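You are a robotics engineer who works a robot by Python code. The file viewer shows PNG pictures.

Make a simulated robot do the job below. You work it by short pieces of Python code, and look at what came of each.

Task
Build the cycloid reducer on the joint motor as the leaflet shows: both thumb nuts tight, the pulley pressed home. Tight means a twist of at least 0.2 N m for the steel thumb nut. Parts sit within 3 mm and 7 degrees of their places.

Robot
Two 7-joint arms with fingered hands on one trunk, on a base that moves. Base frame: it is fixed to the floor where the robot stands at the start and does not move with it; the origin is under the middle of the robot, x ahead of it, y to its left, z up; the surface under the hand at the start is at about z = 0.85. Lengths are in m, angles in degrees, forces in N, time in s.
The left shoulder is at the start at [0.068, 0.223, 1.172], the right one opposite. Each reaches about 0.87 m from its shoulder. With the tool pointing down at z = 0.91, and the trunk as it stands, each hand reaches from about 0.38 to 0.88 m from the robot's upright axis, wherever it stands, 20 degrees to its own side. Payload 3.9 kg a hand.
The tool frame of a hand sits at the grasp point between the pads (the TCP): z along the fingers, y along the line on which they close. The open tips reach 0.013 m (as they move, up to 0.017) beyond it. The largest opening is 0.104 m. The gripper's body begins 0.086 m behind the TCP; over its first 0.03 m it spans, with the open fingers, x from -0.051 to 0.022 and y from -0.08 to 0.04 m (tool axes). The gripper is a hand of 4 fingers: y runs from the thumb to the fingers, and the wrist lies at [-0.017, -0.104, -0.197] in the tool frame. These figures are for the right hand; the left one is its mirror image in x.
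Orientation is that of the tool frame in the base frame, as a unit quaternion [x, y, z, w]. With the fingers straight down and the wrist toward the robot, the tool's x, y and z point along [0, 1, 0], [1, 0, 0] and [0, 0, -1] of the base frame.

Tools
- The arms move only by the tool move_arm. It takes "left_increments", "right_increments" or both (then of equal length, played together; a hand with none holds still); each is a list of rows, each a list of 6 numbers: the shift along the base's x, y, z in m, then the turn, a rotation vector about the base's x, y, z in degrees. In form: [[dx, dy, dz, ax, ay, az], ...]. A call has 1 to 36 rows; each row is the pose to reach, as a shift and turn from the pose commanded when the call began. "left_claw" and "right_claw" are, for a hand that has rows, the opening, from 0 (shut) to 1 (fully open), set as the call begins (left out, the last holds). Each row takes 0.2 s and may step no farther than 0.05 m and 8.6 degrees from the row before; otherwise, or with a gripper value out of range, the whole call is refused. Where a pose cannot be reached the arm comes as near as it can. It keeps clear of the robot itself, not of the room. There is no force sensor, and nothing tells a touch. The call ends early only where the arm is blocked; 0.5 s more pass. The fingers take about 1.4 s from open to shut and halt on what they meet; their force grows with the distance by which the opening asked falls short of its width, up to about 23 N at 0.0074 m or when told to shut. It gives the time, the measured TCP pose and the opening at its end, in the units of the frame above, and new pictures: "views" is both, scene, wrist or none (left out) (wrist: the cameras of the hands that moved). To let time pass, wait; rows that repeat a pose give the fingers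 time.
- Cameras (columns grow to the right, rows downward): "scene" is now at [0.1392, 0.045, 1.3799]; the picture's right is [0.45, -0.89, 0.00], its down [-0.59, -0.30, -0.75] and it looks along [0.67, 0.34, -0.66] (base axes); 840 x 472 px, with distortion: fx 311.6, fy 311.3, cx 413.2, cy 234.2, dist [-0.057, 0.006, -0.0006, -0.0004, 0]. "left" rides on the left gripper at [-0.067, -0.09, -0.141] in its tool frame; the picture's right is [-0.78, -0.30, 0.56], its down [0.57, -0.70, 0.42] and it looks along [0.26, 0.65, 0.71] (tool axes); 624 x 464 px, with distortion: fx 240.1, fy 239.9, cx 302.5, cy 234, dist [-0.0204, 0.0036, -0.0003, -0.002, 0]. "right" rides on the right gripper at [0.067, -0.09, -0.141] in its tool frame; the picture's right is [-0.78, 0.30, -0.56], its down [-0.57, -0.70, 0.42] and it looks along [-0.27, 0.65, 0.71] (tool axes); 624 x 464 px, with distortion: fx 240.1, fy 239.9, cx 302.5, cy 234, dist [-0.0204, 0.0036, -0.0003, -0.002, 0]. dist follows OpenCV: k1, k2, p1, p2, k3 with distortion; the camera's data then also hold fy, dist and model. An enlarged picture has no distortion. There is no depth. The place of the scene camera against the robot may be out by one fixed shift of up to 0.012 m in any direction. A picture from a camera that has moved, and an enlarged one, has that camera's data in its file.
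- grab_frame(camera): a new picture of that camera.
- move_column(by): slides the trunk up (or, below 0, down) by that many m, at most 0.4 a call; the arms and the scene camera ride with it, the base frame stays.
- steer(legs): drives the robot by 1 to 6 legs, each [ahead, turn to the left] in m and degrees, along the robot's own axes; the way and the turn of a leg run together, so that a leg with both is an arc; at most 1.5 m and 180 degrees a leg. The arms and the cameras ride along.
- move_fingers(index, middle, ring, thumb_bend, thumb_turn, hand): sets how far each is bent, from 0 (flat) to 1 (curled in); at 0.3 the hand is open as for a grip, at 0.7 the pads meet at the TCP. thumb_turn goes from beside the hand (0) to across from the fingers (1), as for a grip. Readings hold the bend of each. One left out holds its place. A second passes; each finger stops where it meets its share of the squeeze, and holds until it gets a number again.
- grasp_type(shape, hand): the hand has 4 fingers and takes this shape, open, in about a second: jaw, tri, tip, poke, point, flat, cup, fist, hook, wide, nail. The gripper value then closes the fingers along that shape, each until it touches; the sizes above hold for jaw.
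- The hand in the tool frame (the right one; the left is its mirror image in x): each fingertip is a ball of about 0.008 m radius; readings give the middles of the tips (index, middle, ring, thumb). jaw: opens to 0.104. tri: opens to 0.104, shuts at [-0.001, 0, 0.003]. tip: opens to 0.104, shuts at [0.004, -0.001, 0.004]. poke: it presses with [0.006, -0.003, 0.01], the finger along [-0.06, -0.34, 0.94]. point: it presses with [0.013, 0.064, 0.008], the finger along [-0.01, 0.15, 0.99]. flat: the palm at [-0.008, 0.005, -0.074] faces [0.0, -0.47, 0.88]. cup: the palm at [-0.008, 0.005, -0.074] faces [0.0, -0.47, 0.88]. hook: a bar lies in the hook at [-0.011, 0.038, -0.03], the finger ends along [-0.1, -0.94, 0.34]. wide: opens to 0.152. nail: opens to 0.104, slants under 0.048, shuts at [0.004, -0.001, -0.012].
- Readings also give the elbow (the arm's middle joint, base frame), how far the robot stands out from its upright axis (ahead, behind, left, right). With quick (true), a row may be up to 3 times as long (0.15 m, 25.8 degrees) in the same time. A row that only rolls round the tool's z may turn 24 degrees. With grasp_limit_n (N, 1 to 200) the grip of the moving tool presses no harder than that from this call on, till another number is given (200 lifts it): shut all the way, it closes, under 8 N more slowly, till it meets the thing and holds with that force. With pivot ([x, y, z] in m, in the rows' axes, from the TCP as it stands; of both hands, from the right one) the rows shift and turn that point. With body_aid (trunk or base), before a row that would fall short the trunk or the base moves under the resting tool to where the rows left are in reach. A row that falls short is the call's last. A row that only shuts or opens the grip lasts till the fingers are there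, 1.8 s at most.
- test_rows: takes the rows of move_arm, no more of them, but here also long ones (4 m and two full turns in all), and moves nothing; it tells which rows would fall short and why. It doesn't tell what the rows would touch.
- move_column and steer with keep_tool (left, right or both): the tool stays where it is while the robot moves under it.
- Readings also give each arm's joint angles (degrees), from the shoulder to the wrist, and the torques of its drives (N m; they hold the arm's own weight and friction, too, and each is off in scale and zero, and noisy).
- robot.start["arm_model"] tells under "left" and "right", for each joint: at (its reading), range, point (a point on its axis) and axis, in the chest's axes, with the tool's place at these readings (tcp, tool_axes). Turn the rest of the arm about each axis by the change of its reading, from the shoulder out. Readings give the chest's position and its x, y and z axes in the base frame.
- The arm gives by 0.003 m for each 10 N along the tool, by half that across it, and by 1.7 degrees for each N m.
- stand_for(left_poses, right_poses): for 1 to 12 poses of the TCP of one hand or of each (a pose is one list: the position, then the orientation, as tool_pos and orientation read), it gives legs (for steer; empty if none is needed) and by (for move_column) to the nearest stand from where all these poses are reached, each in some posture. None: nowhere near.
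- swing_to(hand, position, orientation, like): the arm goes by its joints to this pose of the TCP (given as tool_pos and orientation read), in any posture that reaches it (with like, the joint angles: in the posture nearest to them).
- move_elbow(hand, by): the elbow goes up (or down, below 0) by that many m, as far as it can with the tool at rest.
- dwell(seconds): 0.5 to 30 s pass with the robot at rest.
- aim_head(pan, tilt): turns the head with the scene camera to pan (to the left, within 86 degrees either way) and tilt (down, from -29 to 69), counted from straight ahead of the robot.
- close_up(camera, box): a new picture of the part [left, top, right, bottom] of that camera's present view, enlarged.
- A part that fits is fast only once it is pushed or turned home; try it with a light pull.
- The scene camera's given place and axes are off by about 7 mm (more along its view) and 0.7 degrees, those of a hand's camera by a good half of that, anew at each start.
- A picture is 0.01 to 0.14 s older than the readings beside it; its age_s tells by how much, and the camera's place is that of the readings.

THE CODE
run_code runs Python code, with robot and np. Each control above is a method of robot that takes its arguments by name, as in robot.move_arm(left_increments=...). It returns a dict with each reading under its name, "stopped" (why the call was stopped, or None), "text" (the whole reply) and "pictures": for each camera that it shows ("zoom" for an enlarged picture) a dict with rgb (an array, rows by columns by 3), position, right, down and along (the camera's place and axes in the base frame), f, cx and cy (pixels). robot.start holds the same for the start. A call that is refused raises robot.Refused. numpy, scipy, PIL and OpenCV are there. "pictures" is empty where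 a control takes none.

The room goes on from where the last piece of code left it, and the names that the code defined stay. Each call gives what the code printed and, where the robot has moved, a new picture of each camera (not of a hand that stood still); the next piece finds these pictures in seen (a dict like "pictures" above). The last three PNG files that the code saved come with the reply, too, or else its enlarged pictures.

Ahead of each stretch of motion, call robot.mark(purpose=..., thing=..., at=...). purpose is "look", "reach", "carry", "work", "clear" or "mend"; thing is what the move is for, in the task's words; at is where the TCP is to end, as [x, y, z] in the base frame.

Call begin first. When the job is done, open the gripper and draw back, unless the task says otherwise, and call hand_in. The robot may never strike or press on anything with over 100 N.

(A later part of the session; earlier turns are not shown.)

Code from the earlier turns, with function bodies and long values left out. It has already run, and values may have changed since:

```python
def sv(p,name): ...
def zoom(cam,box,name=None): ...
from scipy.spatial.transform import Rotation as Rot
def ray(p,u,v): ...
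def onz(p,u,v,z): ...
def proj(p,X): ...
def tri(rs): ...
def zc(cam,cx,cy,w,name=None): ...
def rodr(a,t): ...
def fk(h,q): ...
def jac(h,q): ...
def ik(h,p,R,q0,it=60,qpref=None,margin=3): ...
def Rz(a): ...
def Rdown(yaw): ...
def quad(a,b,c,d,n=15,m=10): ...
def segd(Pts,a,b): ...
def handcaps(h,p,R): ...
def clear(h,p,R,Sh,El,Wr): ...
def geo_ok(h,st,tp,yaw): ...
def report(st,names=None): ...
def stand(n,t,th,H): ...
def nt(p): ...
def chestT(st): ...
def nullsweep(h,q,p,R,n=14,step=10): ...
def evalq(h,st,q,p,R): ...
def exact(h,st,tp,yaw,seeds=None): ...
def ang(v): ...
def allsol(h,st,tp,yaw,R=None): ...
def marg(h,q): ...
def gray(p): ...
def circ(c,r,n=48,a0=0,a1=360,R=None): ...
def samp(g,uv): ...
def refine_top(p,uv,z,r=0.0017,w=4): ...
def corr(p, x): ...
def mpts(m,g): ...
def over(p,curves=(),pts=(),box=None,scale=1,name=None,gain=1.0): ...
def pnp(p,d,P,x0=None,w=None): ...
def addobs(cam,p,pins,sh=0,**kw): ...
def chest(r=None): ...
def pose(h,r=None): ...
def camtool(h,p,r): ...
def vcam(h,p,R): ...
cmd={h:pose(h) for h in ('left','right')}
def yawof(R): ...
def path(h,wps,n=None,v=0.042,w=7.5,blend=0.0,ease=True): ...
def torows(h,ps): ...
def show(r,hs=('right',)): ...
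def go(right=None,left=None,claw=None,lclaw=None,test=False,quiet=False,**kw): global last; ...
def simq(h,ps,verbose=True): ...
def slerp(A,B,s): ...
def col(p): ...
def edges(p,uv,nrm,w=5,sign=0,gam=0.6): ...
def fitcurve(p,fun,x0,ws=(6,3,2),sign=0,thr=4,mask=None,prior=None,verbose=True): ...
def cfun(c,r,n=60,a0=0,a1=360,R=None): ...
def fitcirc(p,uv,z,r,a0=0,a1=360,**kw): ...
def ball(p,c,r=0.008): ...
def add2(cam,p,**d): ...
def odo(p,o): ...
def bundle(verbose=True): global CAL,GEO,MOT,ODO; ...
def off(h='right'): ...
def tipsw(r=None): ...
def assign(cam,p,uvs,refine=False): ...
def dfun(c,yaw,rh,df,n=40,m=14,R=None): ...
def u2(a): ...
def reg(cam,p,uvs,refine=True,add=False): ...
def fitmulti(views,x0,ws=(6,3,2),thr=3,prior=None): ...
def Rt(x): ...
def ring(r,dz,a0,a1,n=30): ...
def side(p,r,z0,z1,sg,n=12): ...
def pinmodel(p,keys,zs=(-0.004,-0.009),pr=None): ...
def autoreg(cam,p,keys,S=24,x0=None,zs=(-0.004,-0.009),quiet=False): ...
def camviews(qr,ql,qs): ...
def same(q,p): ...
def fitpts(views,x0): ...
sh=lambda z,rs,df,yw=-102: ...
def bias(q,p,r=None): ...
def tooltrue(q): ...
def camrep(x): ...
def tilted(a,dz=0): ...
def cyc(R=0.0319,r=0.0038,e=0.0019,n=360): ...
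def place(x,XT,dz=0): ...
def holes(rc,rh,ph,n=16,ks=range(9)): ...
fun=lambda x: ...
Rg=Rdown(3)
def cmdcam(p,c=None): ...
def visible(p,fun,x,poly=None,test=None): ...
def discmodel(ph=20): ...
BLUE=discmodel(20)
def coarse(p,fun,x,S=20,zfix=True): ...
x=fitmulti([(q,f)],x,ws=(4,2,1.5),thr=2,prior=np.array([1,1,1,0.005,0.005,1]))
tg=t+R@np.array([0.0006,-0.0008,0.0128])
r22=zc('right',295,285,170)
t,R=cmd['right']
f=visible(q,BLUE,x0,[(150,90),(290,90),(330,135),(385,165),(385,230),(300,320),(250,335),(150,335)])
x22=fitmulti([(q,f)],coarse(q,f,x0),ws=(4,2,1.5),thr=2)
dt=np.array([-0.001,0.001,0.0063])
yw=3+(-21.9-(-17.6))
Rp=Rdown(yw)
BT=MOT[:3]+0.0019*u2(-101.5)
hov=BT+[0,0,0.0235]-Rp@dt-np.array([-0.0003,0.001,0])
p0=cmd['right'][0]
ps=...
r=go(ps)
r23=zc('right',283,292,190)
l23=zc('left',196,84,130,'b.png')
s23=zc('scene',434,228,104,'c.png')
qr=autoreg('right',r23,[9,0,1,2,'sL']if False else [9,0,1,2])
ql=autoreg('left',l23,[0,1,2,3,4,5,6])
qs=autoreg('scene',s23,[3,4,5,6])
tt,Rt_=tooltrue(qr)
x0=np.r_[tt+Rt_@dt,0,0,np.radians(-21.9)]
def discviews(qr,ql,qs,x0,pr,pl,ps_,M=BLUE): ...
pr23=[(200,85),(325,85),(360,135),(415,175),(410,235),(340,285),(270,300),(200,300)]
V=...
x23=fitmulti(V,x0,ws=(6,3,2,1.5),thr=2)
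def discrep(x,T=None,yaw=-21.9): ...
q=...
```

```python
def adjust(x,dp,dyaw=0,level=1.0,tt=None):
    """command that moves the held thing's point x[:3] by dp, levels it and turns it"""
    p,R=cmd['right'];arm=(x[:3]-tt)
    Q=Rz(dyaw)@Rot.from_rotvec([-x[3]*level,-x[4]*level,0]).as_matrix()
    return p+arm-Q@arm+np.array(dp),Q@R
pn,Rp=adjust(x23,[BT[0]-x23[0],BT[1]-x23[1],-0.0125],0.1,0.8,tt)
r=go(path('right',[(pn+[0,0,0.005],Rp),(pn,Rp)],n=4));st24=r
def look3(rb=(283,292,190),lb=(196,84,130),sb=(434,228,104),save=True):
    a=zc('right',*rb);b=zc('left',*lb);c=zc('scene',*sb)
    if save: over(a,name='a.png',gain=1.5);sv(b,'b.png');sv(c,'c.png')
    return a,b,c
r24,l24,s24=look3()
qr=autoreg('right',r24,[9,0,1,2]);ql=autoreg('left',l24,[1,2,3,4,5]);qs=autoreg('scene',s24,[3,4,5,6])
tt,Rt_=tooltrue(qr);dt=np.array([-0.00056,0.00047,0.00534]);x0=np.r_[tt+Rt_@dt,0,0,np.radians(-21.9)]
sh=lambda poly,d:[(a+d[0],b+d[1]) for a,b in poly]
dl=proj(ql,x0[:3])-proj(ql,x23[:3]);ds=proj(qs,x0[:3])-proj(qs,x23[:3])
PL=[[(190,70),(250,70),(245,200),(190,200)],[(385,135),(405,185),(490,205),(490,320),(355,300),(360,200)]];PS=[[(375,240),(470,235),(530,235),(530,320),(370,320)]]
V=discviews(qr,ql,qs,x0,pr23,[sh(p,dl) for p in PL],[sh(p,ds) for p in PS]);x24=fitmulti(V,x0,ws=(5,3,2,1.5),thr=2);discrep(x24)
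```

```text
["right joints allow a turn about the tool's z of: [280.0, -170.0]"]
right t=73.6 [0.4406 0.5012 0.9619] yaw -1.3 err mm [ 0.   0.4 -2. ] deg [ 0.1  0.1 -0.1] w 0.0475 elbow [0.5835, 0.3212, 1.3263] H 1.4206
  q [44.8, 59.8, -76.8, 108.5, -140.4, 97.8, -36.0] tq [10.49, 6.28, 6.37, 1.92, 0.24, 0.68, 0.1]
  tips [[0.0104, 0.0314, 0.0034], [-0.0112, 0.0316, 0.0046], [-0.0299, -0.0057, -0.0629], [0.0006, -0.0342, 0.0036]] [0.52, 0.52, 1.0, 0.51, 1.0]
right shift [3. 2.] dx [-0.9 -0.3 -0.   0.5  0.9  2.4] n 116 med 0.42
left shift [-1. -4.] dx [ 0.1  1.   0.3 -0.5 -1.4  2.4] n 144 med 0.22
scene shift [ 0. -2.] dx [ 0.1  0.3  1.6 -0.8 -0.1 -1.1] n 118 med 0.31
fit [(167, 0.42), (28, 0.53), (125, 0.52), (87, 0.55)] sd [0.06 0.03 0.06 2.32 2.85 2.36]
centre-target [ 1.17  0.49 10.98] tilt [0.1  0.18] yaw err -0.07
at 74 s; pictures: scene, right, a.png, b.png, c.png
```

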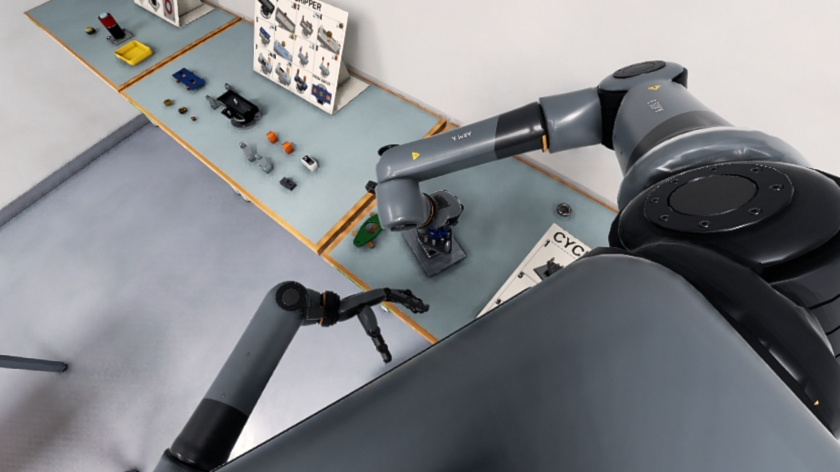

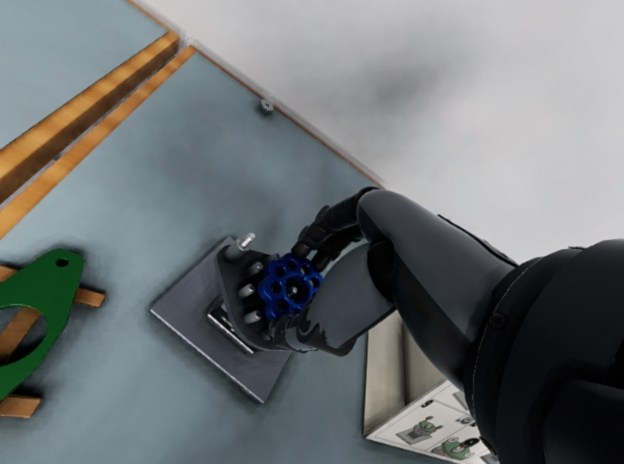

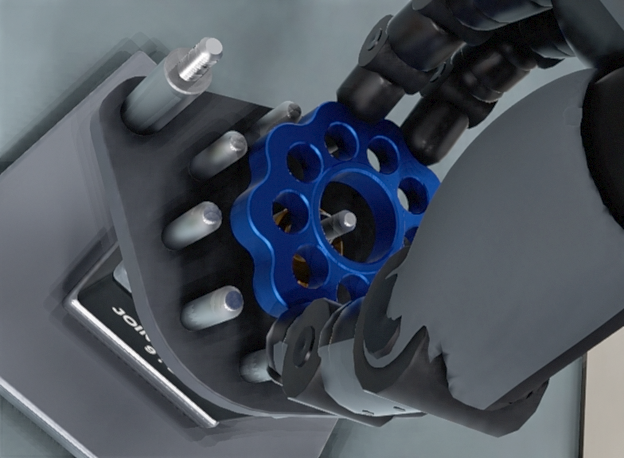

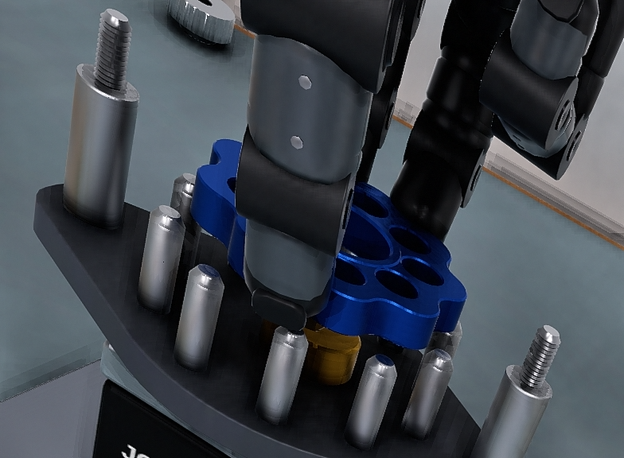

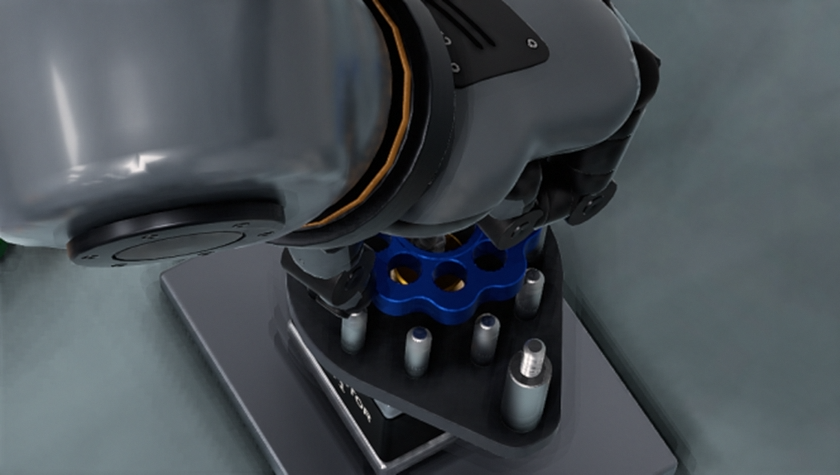

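```python
p0=cmd['right'][0]+[-0.0009,-0.0004,0]
r=go([(p0,Rp),(p0+[0,0,-0.001],Rp),(p0+[0,0,-0.0022],Rp)]);st25=r
def measure_blue():
    global qr,ql,qs,tt,Rt_
    a,b,c=look3()
    qr=autoreg('right',a,[9,0,1,2]);ql=autoreg('left',b,[1,2,3,4,5]);qs=autoreg('scene',c,[3,4,5,6])
    tt,Rt_=tooltrue(qr);x0=np.r_[tt+Rt_@dt,0,0,np.radians(-21.9)]
    dl=proj(ql,x0[:3])-proj(ql,x23[:3]);ds=proj(qs,x0[:3])-proj(qs,x23[:3])
    V=discviews(qr,ql,qs,x0,pr23,[sh(p,dl) for p in PL],[sh(p,ds) for p in PS]);x=fitmulti(V,x0,ws=(5,3,2,1.5),thr=2);discrep(x);return x
x25=measure_blue()
```

```text
["right joints allow a turn about the tool's z of: [280.0, -170.0]"]
right t=74.4 [0.4384 0.5024 0.9622] yaw -1.3 err mm [-1.3  2.   0.5] deg [ 0.1  0.1 -0.1] w 0.0475 elbow [0.5852, 0.3216, 1.3235] H 1.4206
  q [44.8, 59.6, -76.9, 108.4, -140.4, 97.9, -35.9] tq [10.22, 6.1, 6.42, 1.86, 0.21, 0.65, 0.12]
  tips [[0.0104, 0.0314, 0.0034], [-0.0112, 0.0316, 0.0046], [-0.0299, -0.0057, -0.0629], [0.0006, -0.0342, 0.0036]] [0.52, 0.52, 1.0, 0.51, 1.0]
right shift [4. 1.] dx [-1.1 -0.   0.1  0.7  0.4  0.7] n 119 med 0.46
left shift [-1. -4.] dx [-0.   0.9  0.3 -0.7 -1.1  2.7] n 141 med 0.21
scene shift [ 0. -2.] dx [ 0.   0.2  0.2 -0.5 -0.1  0.6] n 118 med 0.35
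fit [(167, 0.39), (28, 0.59), (124, 0.5), (87, 0.61)] sd [0.06 0.03 0.06 2.29 2.74 2.43]
centre-target [ 0.11  0.65 10.4 ] tilt [0.16 0.17] yaw err -0.19
at 74 s; pictures: scene, a.png, b.png, c.png
```

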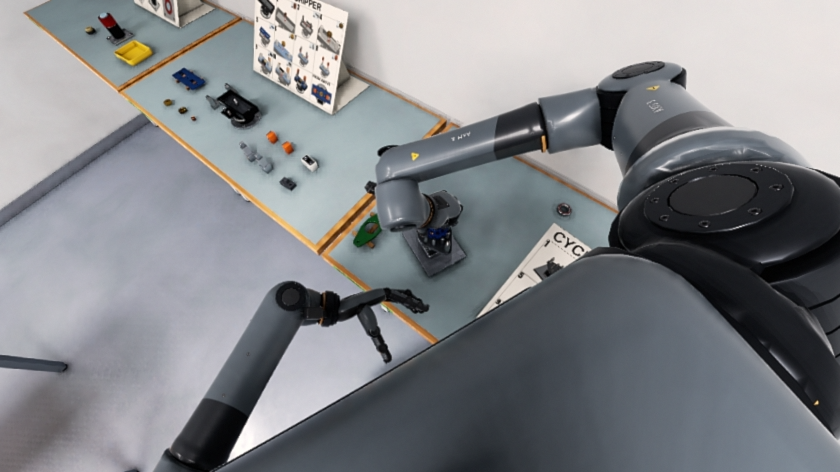

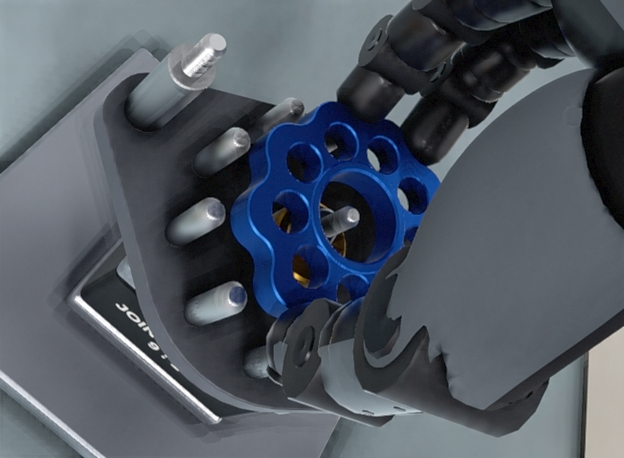

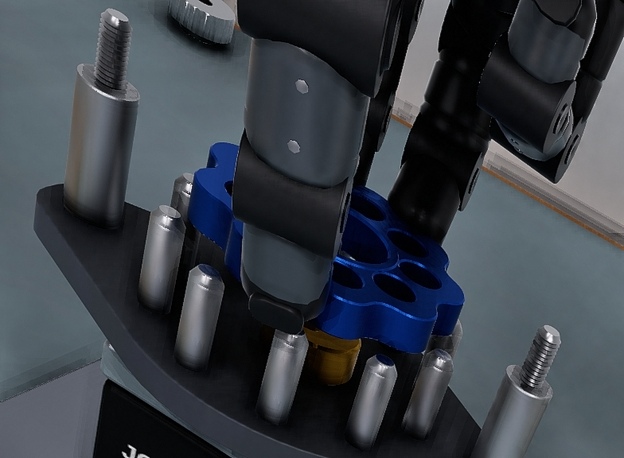

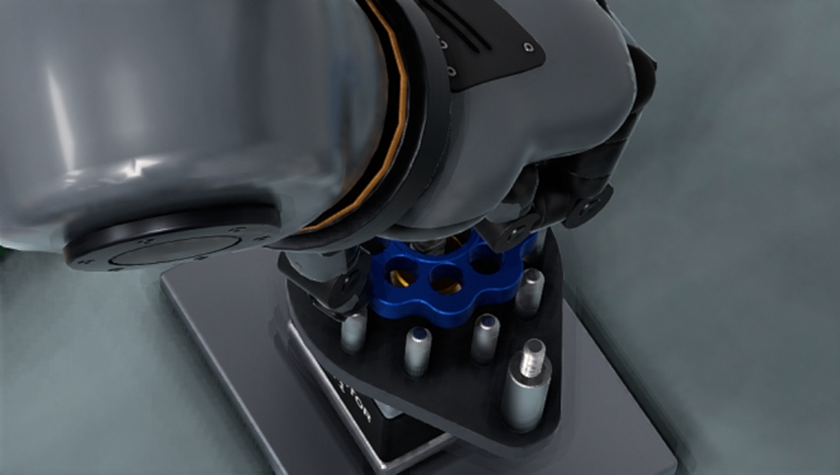

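```python
p0=cmd['right'][0]+[0,-0.0006,0]
r=go([(p0+[0,0,-0.001],Rp),(p0+[0,0,-0.002],Rp)]);st26=r
x26=measure_blue()
```

```text
["right joints allow a turn about the tool's z of: [280.0, -170.0]"]
right t=75.1 [0.441  0.5018 0.9587] yaw -1.3 err mm [ 1.3  2.  -1. ] deg [ 0.1  0.1 -0.1] w 0.0481 elbow [0.5833, 0.3236, 1.3224] H 1.4206
  q [44.6, 59.4, -77.0, 108.0, -140.7, 97.6, -35.9] tq [10.71, 5.89, 5.83, 2.24, 0.43, 0.56, 0.13]
  tips [[0.0104, 0.0314, 0.0034], [-0.0112, 0.0316, 0.0046], [-0.0299, -0.0057, -0.0629], [0.0006, -0.0342, 0.0036]] [0.52, 0.52, 1.0, 0.51, 1.0]
right shift [0. 4.] dx [-0.2 -0.6  0.1  1.8  1.   0.8] n 119 med 0.37
left shift [ 0. -4.] dx [-0.2  1.   0.3 -0.3 -0.7  2.6] n 144 med 0.19
scene shift [ 0. -2.] dx [ 0.   0.2  0.3 -0.6 -0.2  0.8] n 119 med 0.33
fit [(167, 0.44), (28, 0.46), (123, 0.42), (87, 0.64)] sd [0.05 0.03 0.05 2.19 2.84 2.28]
centre-target [1.03 0.46 7.77] tilt [ 0.05 -0.29] yaw err 0.01
at 75 s; pictures: scene, a.png, b.png, c.png
```

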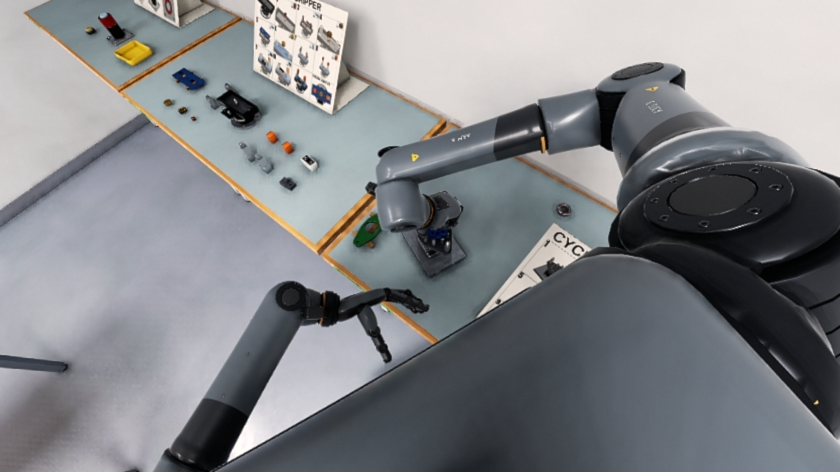

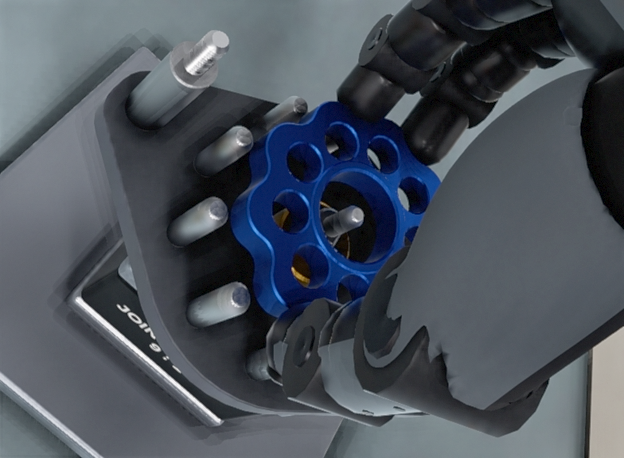

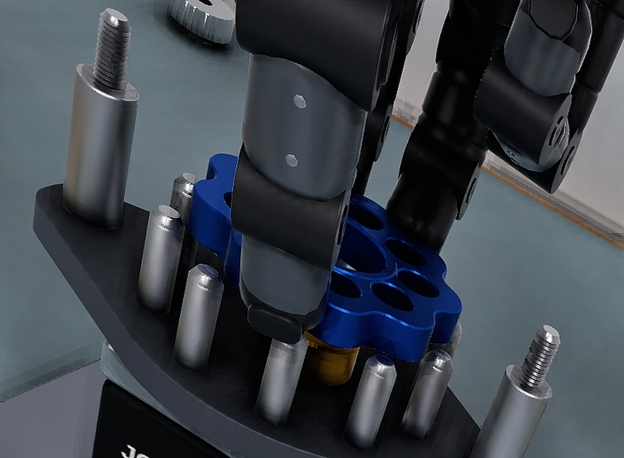

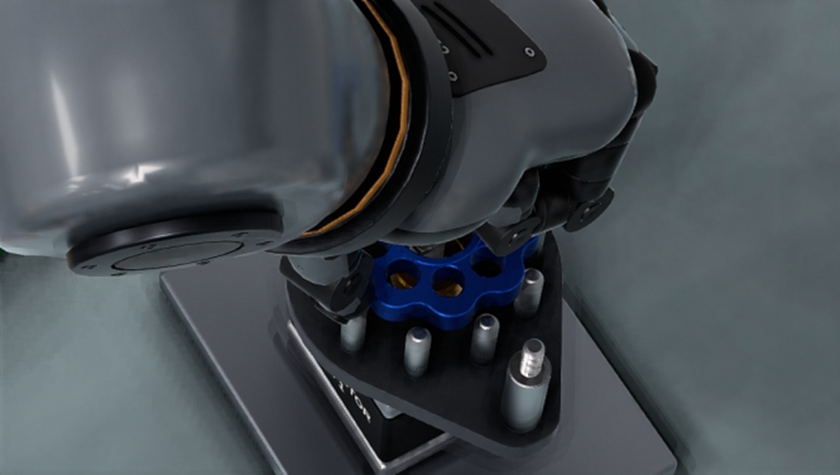

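```python
p0=cmd['right'][0]+[-0.0005,-0.0002,0]
robot.mark(purpose='clear',thing='blue disc',at=(p0+[0,0,0.02]).tolist())
r=go([(p0,Rp),(p0,Rp),(p0,Rp),(p0+[0,0,0.004],Rp),(p0+[0,0,0.012],Rp),(p0+[0,0,0.02],Rp)],claw=0.06/0.104);st27=r
r27,l27,s27=look3(rb=(275,292,190),lb=(196,92,130))
```

```text
["right joints allow a turn about the tool's z of: [280.0, -160.0]"]
right t=77.5 [0.4403 0.5014 0.9776] yaw -1.3 err mm [ 1.1  1.8 -2.1] deg [ 0.2  0.  -0.1] w 0.0605 elbow [0.589, 0.3213, 1.3337] H 1.4206
  q [45.7, 61.3, -76.1, 110.8, -139.0, 99.1, -36.0] tq [10.56, 5.82, 5.92, 1.5, 0.31, 0.75, 0.01]
  tips [[0.0092, 0.0385, 0.0032], [-0.0111, 0.0368, 0.0041], [-0.0296, -0.0066, -0.0539], [0.0001, -0.0385, 0.0032]] [0.47, 0.47, 0.95, 0.47, 1.0]
at 78 s; pictures: scene, right, a.png, b.png, c.png
```

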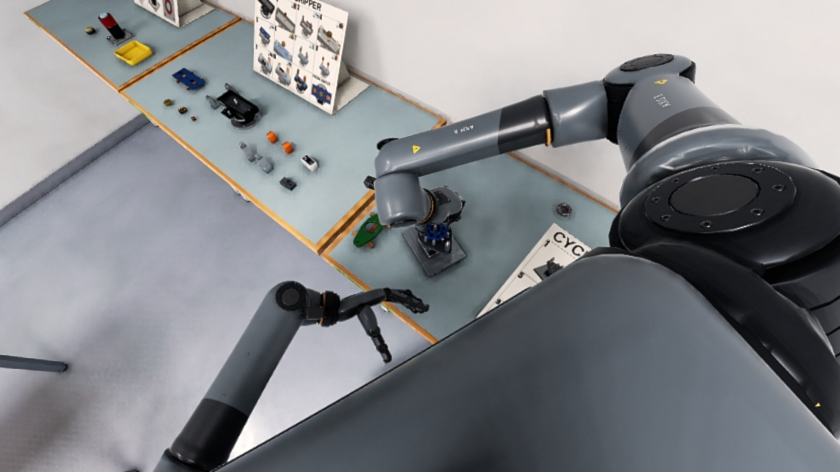

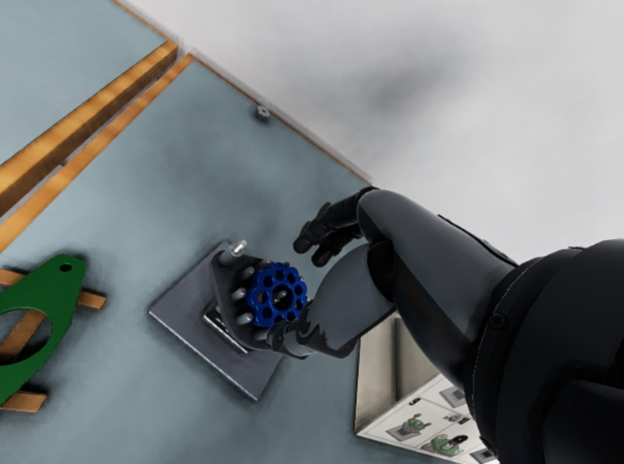

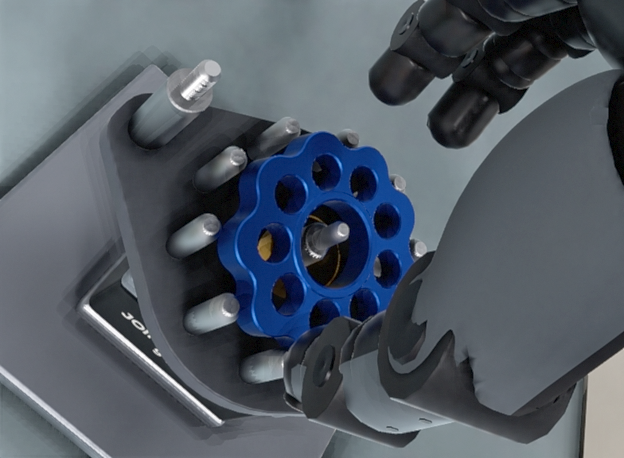

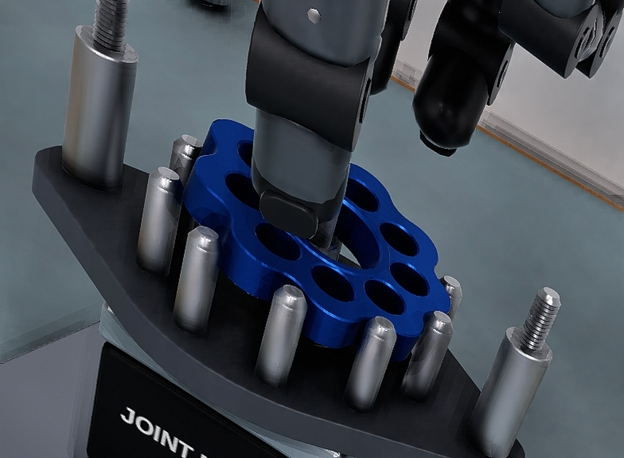

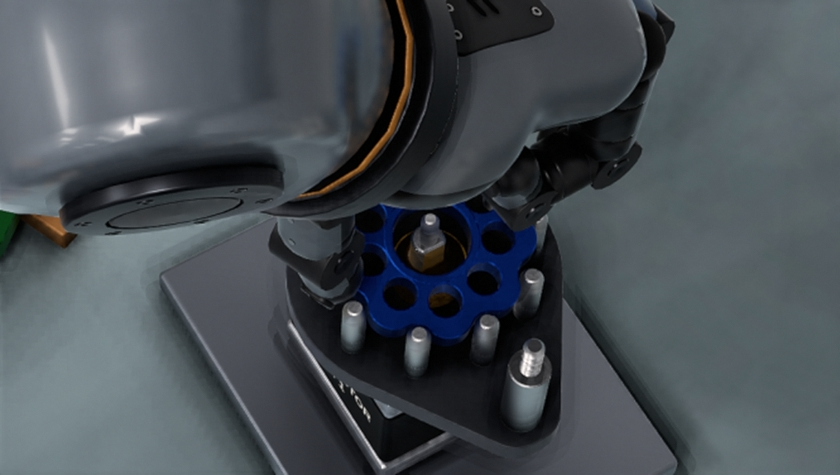

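```python
qr=autoreg('right',r27,[9,0,1,2]);ql=autoreg('left',l27,[1,2,3,4,5]);qs=autoreg('scene',s27,[3,4,5,6])
x0=np.r_[tri([ray(qr,333,243),ray(qs,427,238)])[0],0.03,-0.15,np.radians(-21.9)];print((x0[:3]-BT)*1000)
PR_=[(200,110),(420,110),(420,250),(370,315),(290,335),(200,340)];PL_=[[(190,110),(250,110),(250,220),(330,255),(350,160),(450,230),(440,300),(330,320),(200,220)]];PS_=[[(365,210),(480,210),(530,240),(520,300),(450,345),(365,320)]]
V=discviews(qr,ql,qs,x0,PR_,PL_,PS_);x27=fitmulti(V,x0,ws=(9,6,3,2,1.5),thr=2);discrep(x27);print(ang(Rt(x27)[:,2]))
for q,bx,nm in ((qr,[200,100,450,360],'a.png'),(ql,[150,100,480,400],'b.png'),(qs,[340,190,560,360],'c.png')):
    over(q,[v[1](x27)[0] for v in V if v[0] is q],box=bx,scale=3,name=nm,gain=1.7)
def pingaps(x,th=0.0095):
    P=mpts(MOT,GEO);o=cyc(n=720);out=[]
    for k in range(10):
        c=P['p%d'%k];best=(9,0)
        for dz in np.linspace(-th,0,20):
            X=place(x,o,dz)[0];z=X[:,2]-c[2];rp=np.clip(0.0022-z*0.565,0,0.0035);g=np.where(z<0,np.linalg.norm(X[:,:2]-c[:2],axis=1)-rp,9);i=g.argmin()
            if g[i]<best[0]:best=(g[i],z[i])
        out.append((k,round(best[0]*1000,2),round(best[1]*1000,1)))
    return out
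print([tuple(map(float,g)) for g in pingaps(x27)])
```

```text
right shift [ 5. -2.] dx [-1.1  0.4 -0.2  0.4 -0.2 -0. ] n 120 med 0.43
left shift [ 0. -4.] dx [-0.2  0.7  0.5 -0.7 -1.2  2.5] n 150 med 0.16
scene shift [ 0. -2.] dx [ 0.2  0.2  2.8 -0.4  0.1 -0.2] n 119 med 0.37
[-1.608   0.1626  2.563 ]
fit [(253, 0.39), (186, 0.31), (144, 0.31)] sd [0.04 0.02 0.04 2.26 1.91 1.64]
centre-target [-1.11 -0.49  2.81] tilt [ 9.98 -6.59] yaw err 1.48
-123.42911928942326
[(0.0, 0.72, -0.7), (1.0, -0.37, -3.2), (2.0, -0.33, -7.0), (3.0, 0.08, -2.4), (4.0, -0.08, -2.6), (5.0, 0.17, -2.2), (6.0, 0.51, -8.9), (7.0, -0.05, -6.3), (8.0, -0.13, -2.6), (9.0, 0.94, -0.5)]
at 78 s; pictures: a.png, b.png, c.png
```

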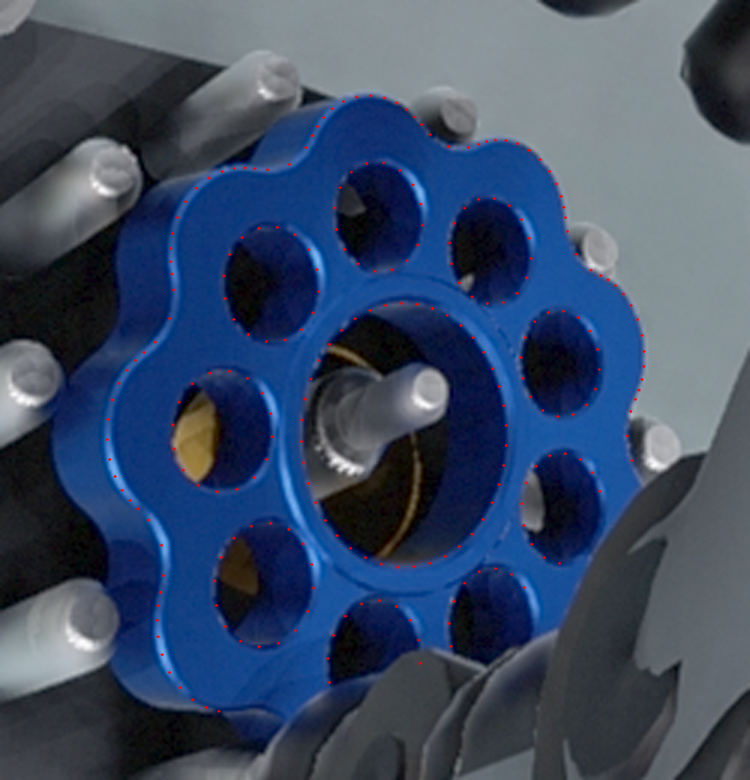

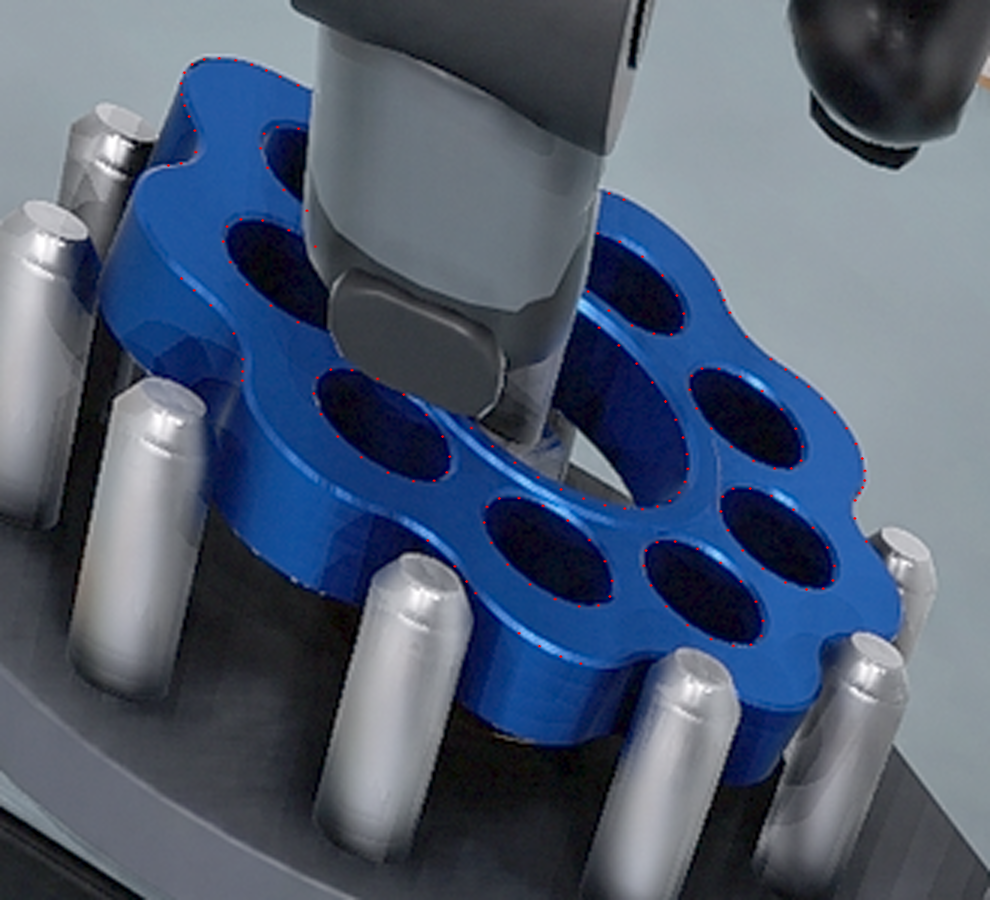

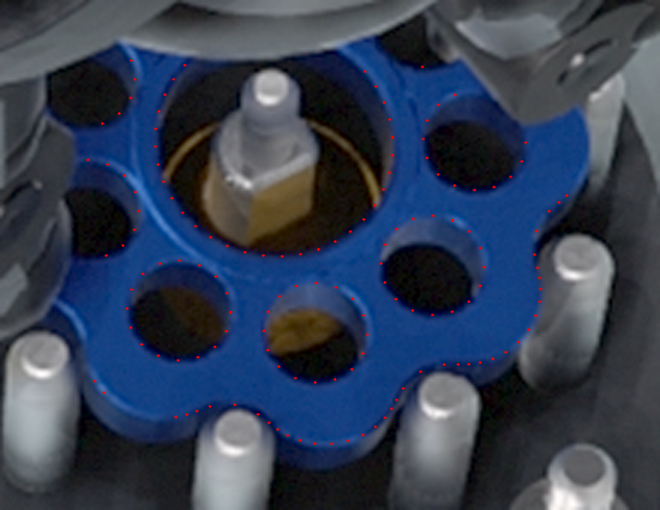

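```python
tt,_=tooltrue(qr);oc=tt-cmd['right'][0];print(oc*1000)
Rp=Rdown(40);c=BT+0.0015*u2(57)-np.array([0.0,0.001,0])
robot.mark(purpose='work',thing='blue disc',at=[c[0],c[1],0.9625])
ps=path('right',[(np.r_[c[:2],0.976],Rp)],n=7)+[(np.r_[c[:2],z],Rp) for z in (0.972,0.969,0.967,0.965,0.9635)]
r=go(ps,claw=0.024/0.104);st28=r
r28,l28,s28=look3(rb=(280,292,190),lb=(196,92,130))
```

```text
[-0.7441  1.0342 -1.7312]
["right joints allow a turn about the tool's z of: [320.0, -10.0]"]
right t=80.4 [0.4373 0.5008 0.9626] yaw 39.7 err mm [-2.2  0.5 -0.9] deg [-0.1 -0.2 -0.3] w 0.023 elbow [0.6078, 0.2938, 1.3705] H 1.4205
  q [48.1, 71.1, -87.0, 122.0, -157.8, 77.2, -59.2] tq [8.69, 7.03, 5.32, 1.92, 0.07, 0.35, 0.03]
  tips [[0.0098, 0.0198, 0.0046], [-0.0113, 0.0201, 0.0037], [-0.0296, -0.0066, -0.0539], [-0.0002, -0.0208, 0.0023]] [0.6, 0.61, 0.95, 0.61, 1.0]
at 80 s; pictures: scene, right, a.png, b.png, c.png
```

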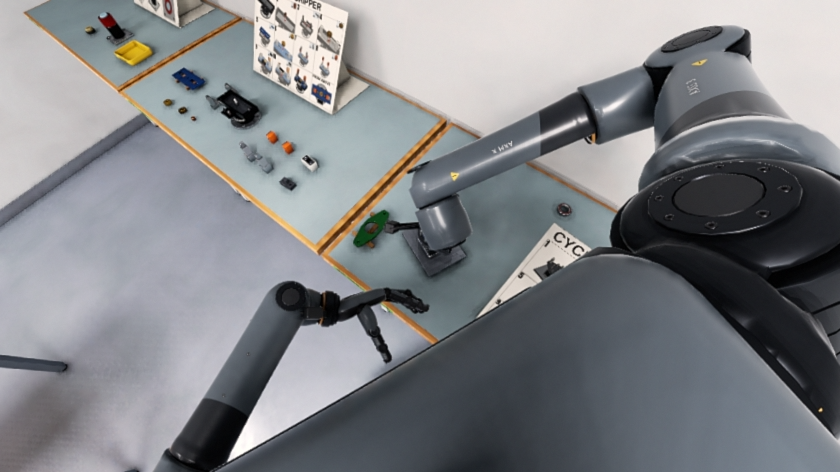

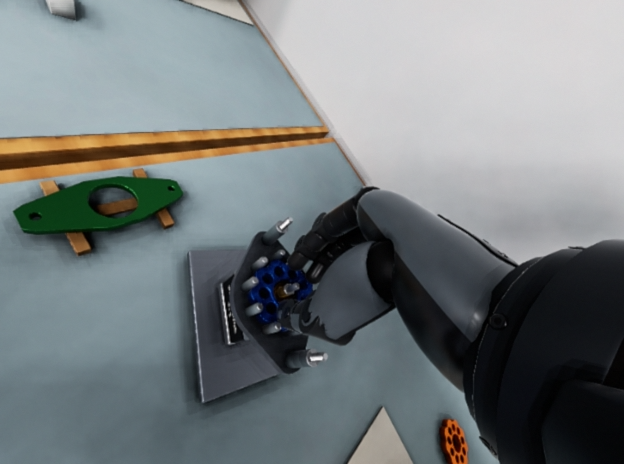

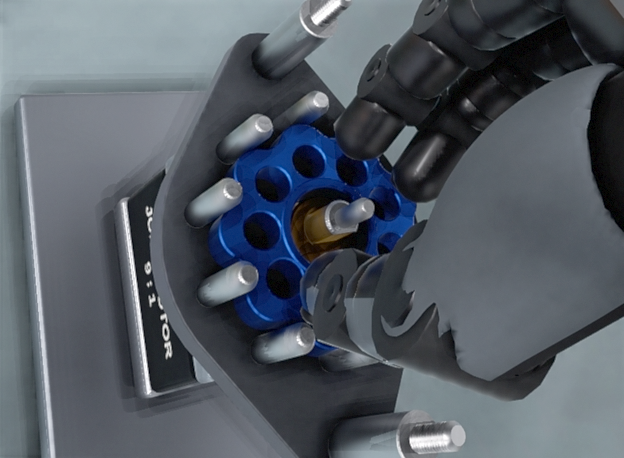

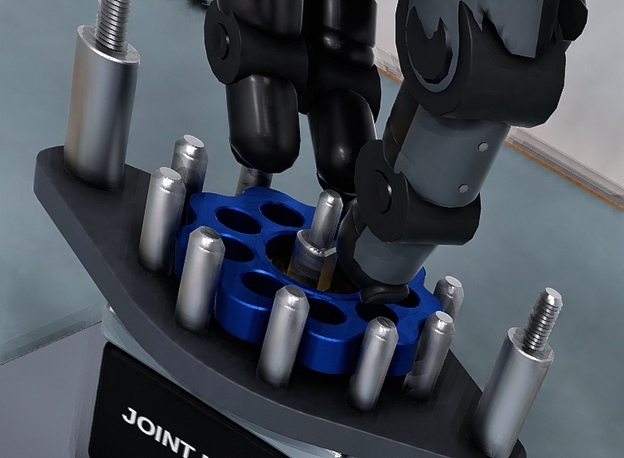

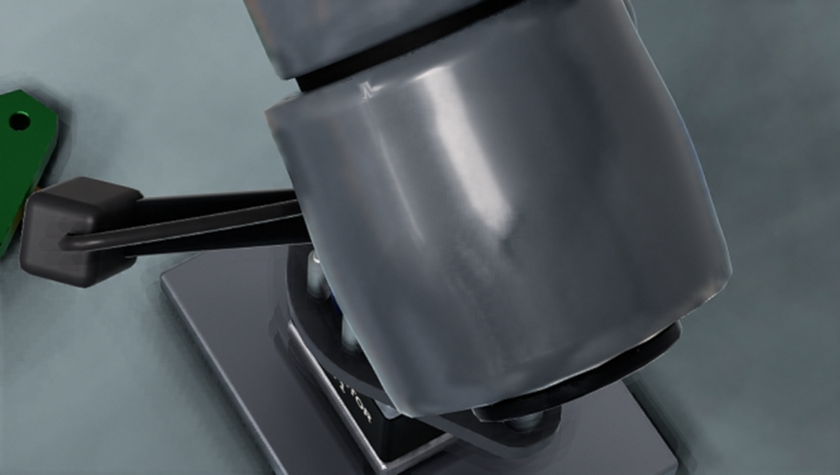

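```python
qr=autoreg('right',r28,[0,1,2,3,4]);ql=autoreg('left',l28,[1,2,3,4,5])
x0=np.r_[BT+[0,0,-0.009],0,0,np.radians(-21.9)]
PR_=[(250,170),(290,120),(335,125),(335,160),(390,185),(385,200),(330,195),(300,250),(300,300),(260,300),(245,230)];PL_=[[(195,180),(310,180),(305,230),(335,290),(340,335),(310,335),(305,285),(225,280),(225,225),(195,220)]]
V=discviews(qr,ql,None,x0,PR_,PL_,[]);x28=fitmulti(V,x0,ws=(9,6,3,2,1.5),thr=2);discrep(x28)
for q,bx,nm in ((qr,[200,100,450,360],'a.png'),(ql,[150,130,480,420],'b.png')):
    over(q,[v[1](x28)[0] for v in V if v[0] is q],box=bx,scale=3,name=nm,gain=1.7)
```

```text
right shift [-6.  0.] dx [ 0.3  0.3 -0.2  2.2  6.2  0. ] n 150 med 0.3
left shift [ 0. -4.] dx [-0.3  1.1  0.2 -0.5 -0.6  3.1] n 150 med 0.16
fit [(107, 0.29), (105, 0.33)] sd [0.1  0.04 0.11 5.29 3.51 2.92]
centre-target [-1.29  0.84 -7.32] tilt [-5.9  -3.41] yaw err 3.01
at 80 s; pictures: a.png, b.png
```

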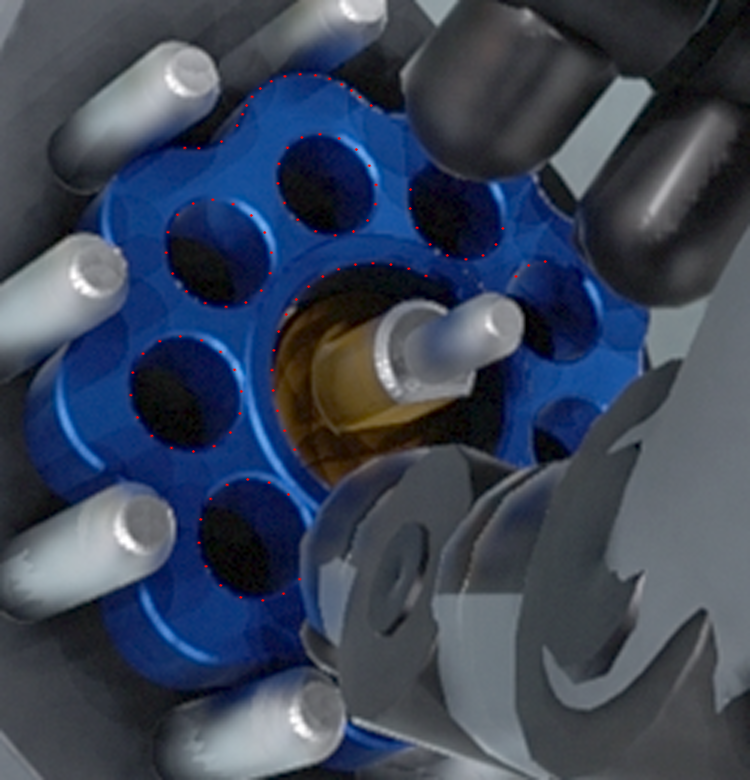

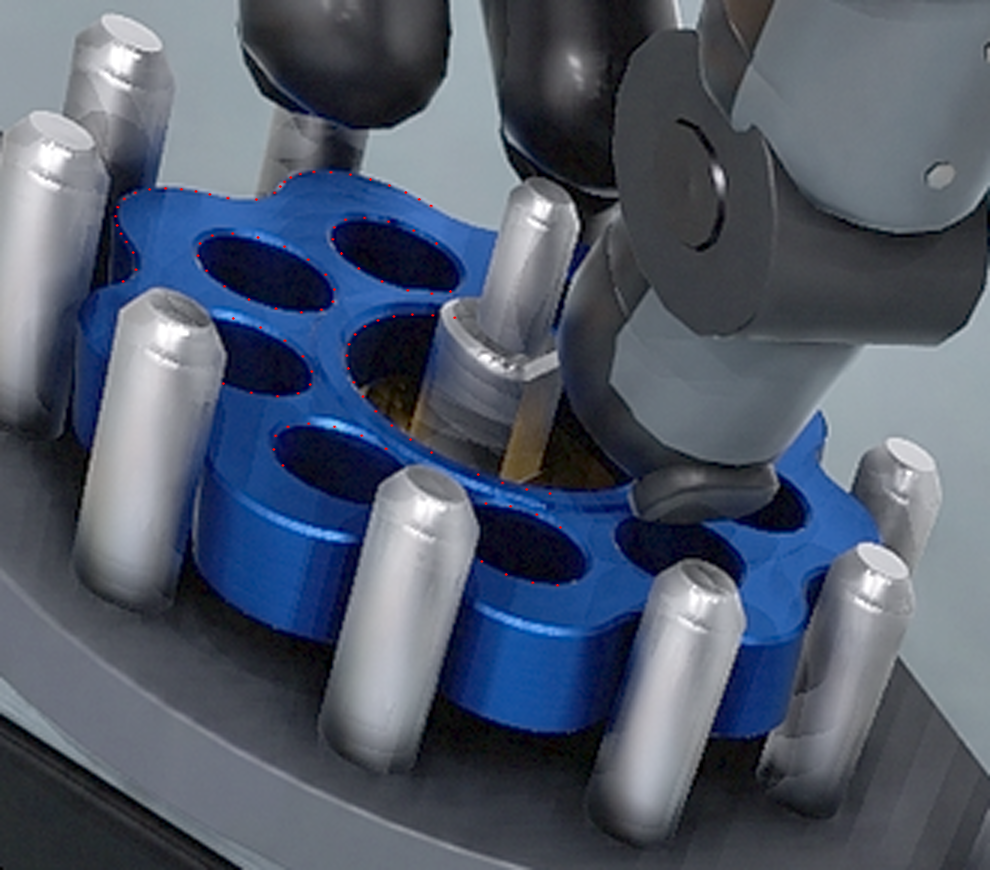

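```python
print([tuple(map(float,g)) for g in pingaps(x28)])
l28b=same(ql,zc('left',197,94,40));r28b=same(qr,zc('right',287,286,40))
sh_=lambda z,rs,df,yw=-102:dfun(MOT[:3]+[0,0,z],yw,rs,df)[0]
over(l28b,[sh_(-0.0025,0.0042,0.0027),(sh_(-0.0033,0.005,0.0035),1),(sh_(-0.0125,0.005,0.0035),2)],name='a.png',gain=1.7,scale=1.4)
over(r28b,[sh_(-0.0025,0.0042,0.0027),(sh_(-0.0033,0.005,0.0035),1),(sh_(-0.0125,0.005,0.0035),2)],name='b.png',gain=1.7,scale=1.4);
```

```text
[(0.0, 0.18, -9.9), (1.0, 0.04, -10.8), (2.0, -0.13, -10.2), (3.0, -0.26, -8.5), (4.0, 0.01, -6.4), (5.0, -0.06, -14.5), (6.0, 0.16, -13.5), (7.0, 0.32, -13.8), (8.0, 0.46, -15.4), (9.0, 0.36, -8.0)]
at 80 s; pictures: a.png, b.png
```

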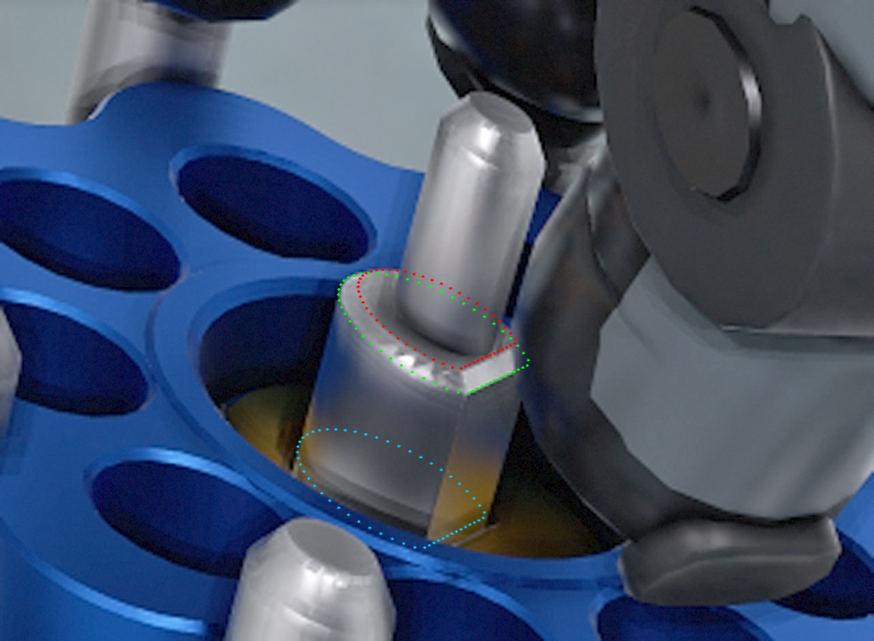

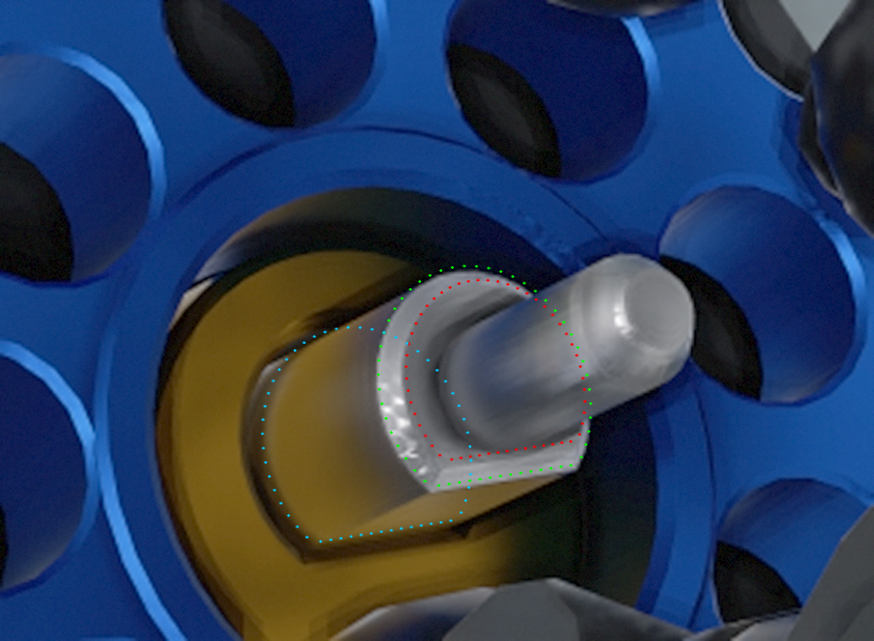

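```python
pt=np.array([0.006,-0.003,0.010]);spot=MOT[:3]+[0.0073,-0.0159,0];oc=np.array([-0.001,0.001,0])
Rp=Rdown(35);tg=spot-Rp@pt-oc
robot.mark(purpose='work',thing='blue disc',at=[tg[0],tg[1],0.946])
r=go(path('right',[(cmd['right'][0]+[0,0,0.015],Rdown(39)),(np.r_[tg[:2],0.992],Rp)],blend=1))
r=robot.grasp_type(shape='poke',hand='right');last=r;show(r);st29=r
r29,l29,s29=look3(rb=(290,292,230),lb=(206,74,170))
```

```text
["right joints allow a turn about the tool's z of: [290.0, -70.0]"]
right t=81.6 [0.4519 0.4834 0.9911] yaw 35.0 err mm [-1.3  1.6 -0.9] deg [-0.2 -0.2 -0. ] w 0.0231 elbow [0.6172, 0.2753, 1.3906] H 1.4206
  q [48.7, 77.3, -85.6, 127.6, -154.3, 79.6, -57.0] tq [8.32, 6.55, 5.54, 1.69, 0.05, 0.41, 0.04]
  tips [[0.0098, 0.0198, 0.0046], [-0.0113, 0.0201, 0.0037], [-0.0296, -0.0066, -0.0539], [-0.0002, -0.0208, 0.0023]] [0.6, 0.61, 0.95, 0.61, 1.0]
right t=83.2 [0.4516 0.4829 0.9912] yaw 35.1 err mm [-1.6  1.1 -0.8] deg [-0.2 -0.3  0.1] w 0.0 elbow [0.6172, 0.2753, 1.3906] H 1.4206
  q [48.7, 77.3, -85.6, 127.6, -154.3, 79.6, -57.1] tq [8.67, 7.28, 5.46, 2.07, 0.09, 0.36, 0.09]
  tips [[0.0062, 0.0018, 0.0029], [-0.0118, -0.0027, -0.044], [-0.0301, -0.0075, -0.0501], [0.015, -0.0001, -0.0353]] [0.71, 0.91, 0.93, 1.0, 0.89]
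at 83 s; pictures: scene, right, a.png, b.png, c.png
```

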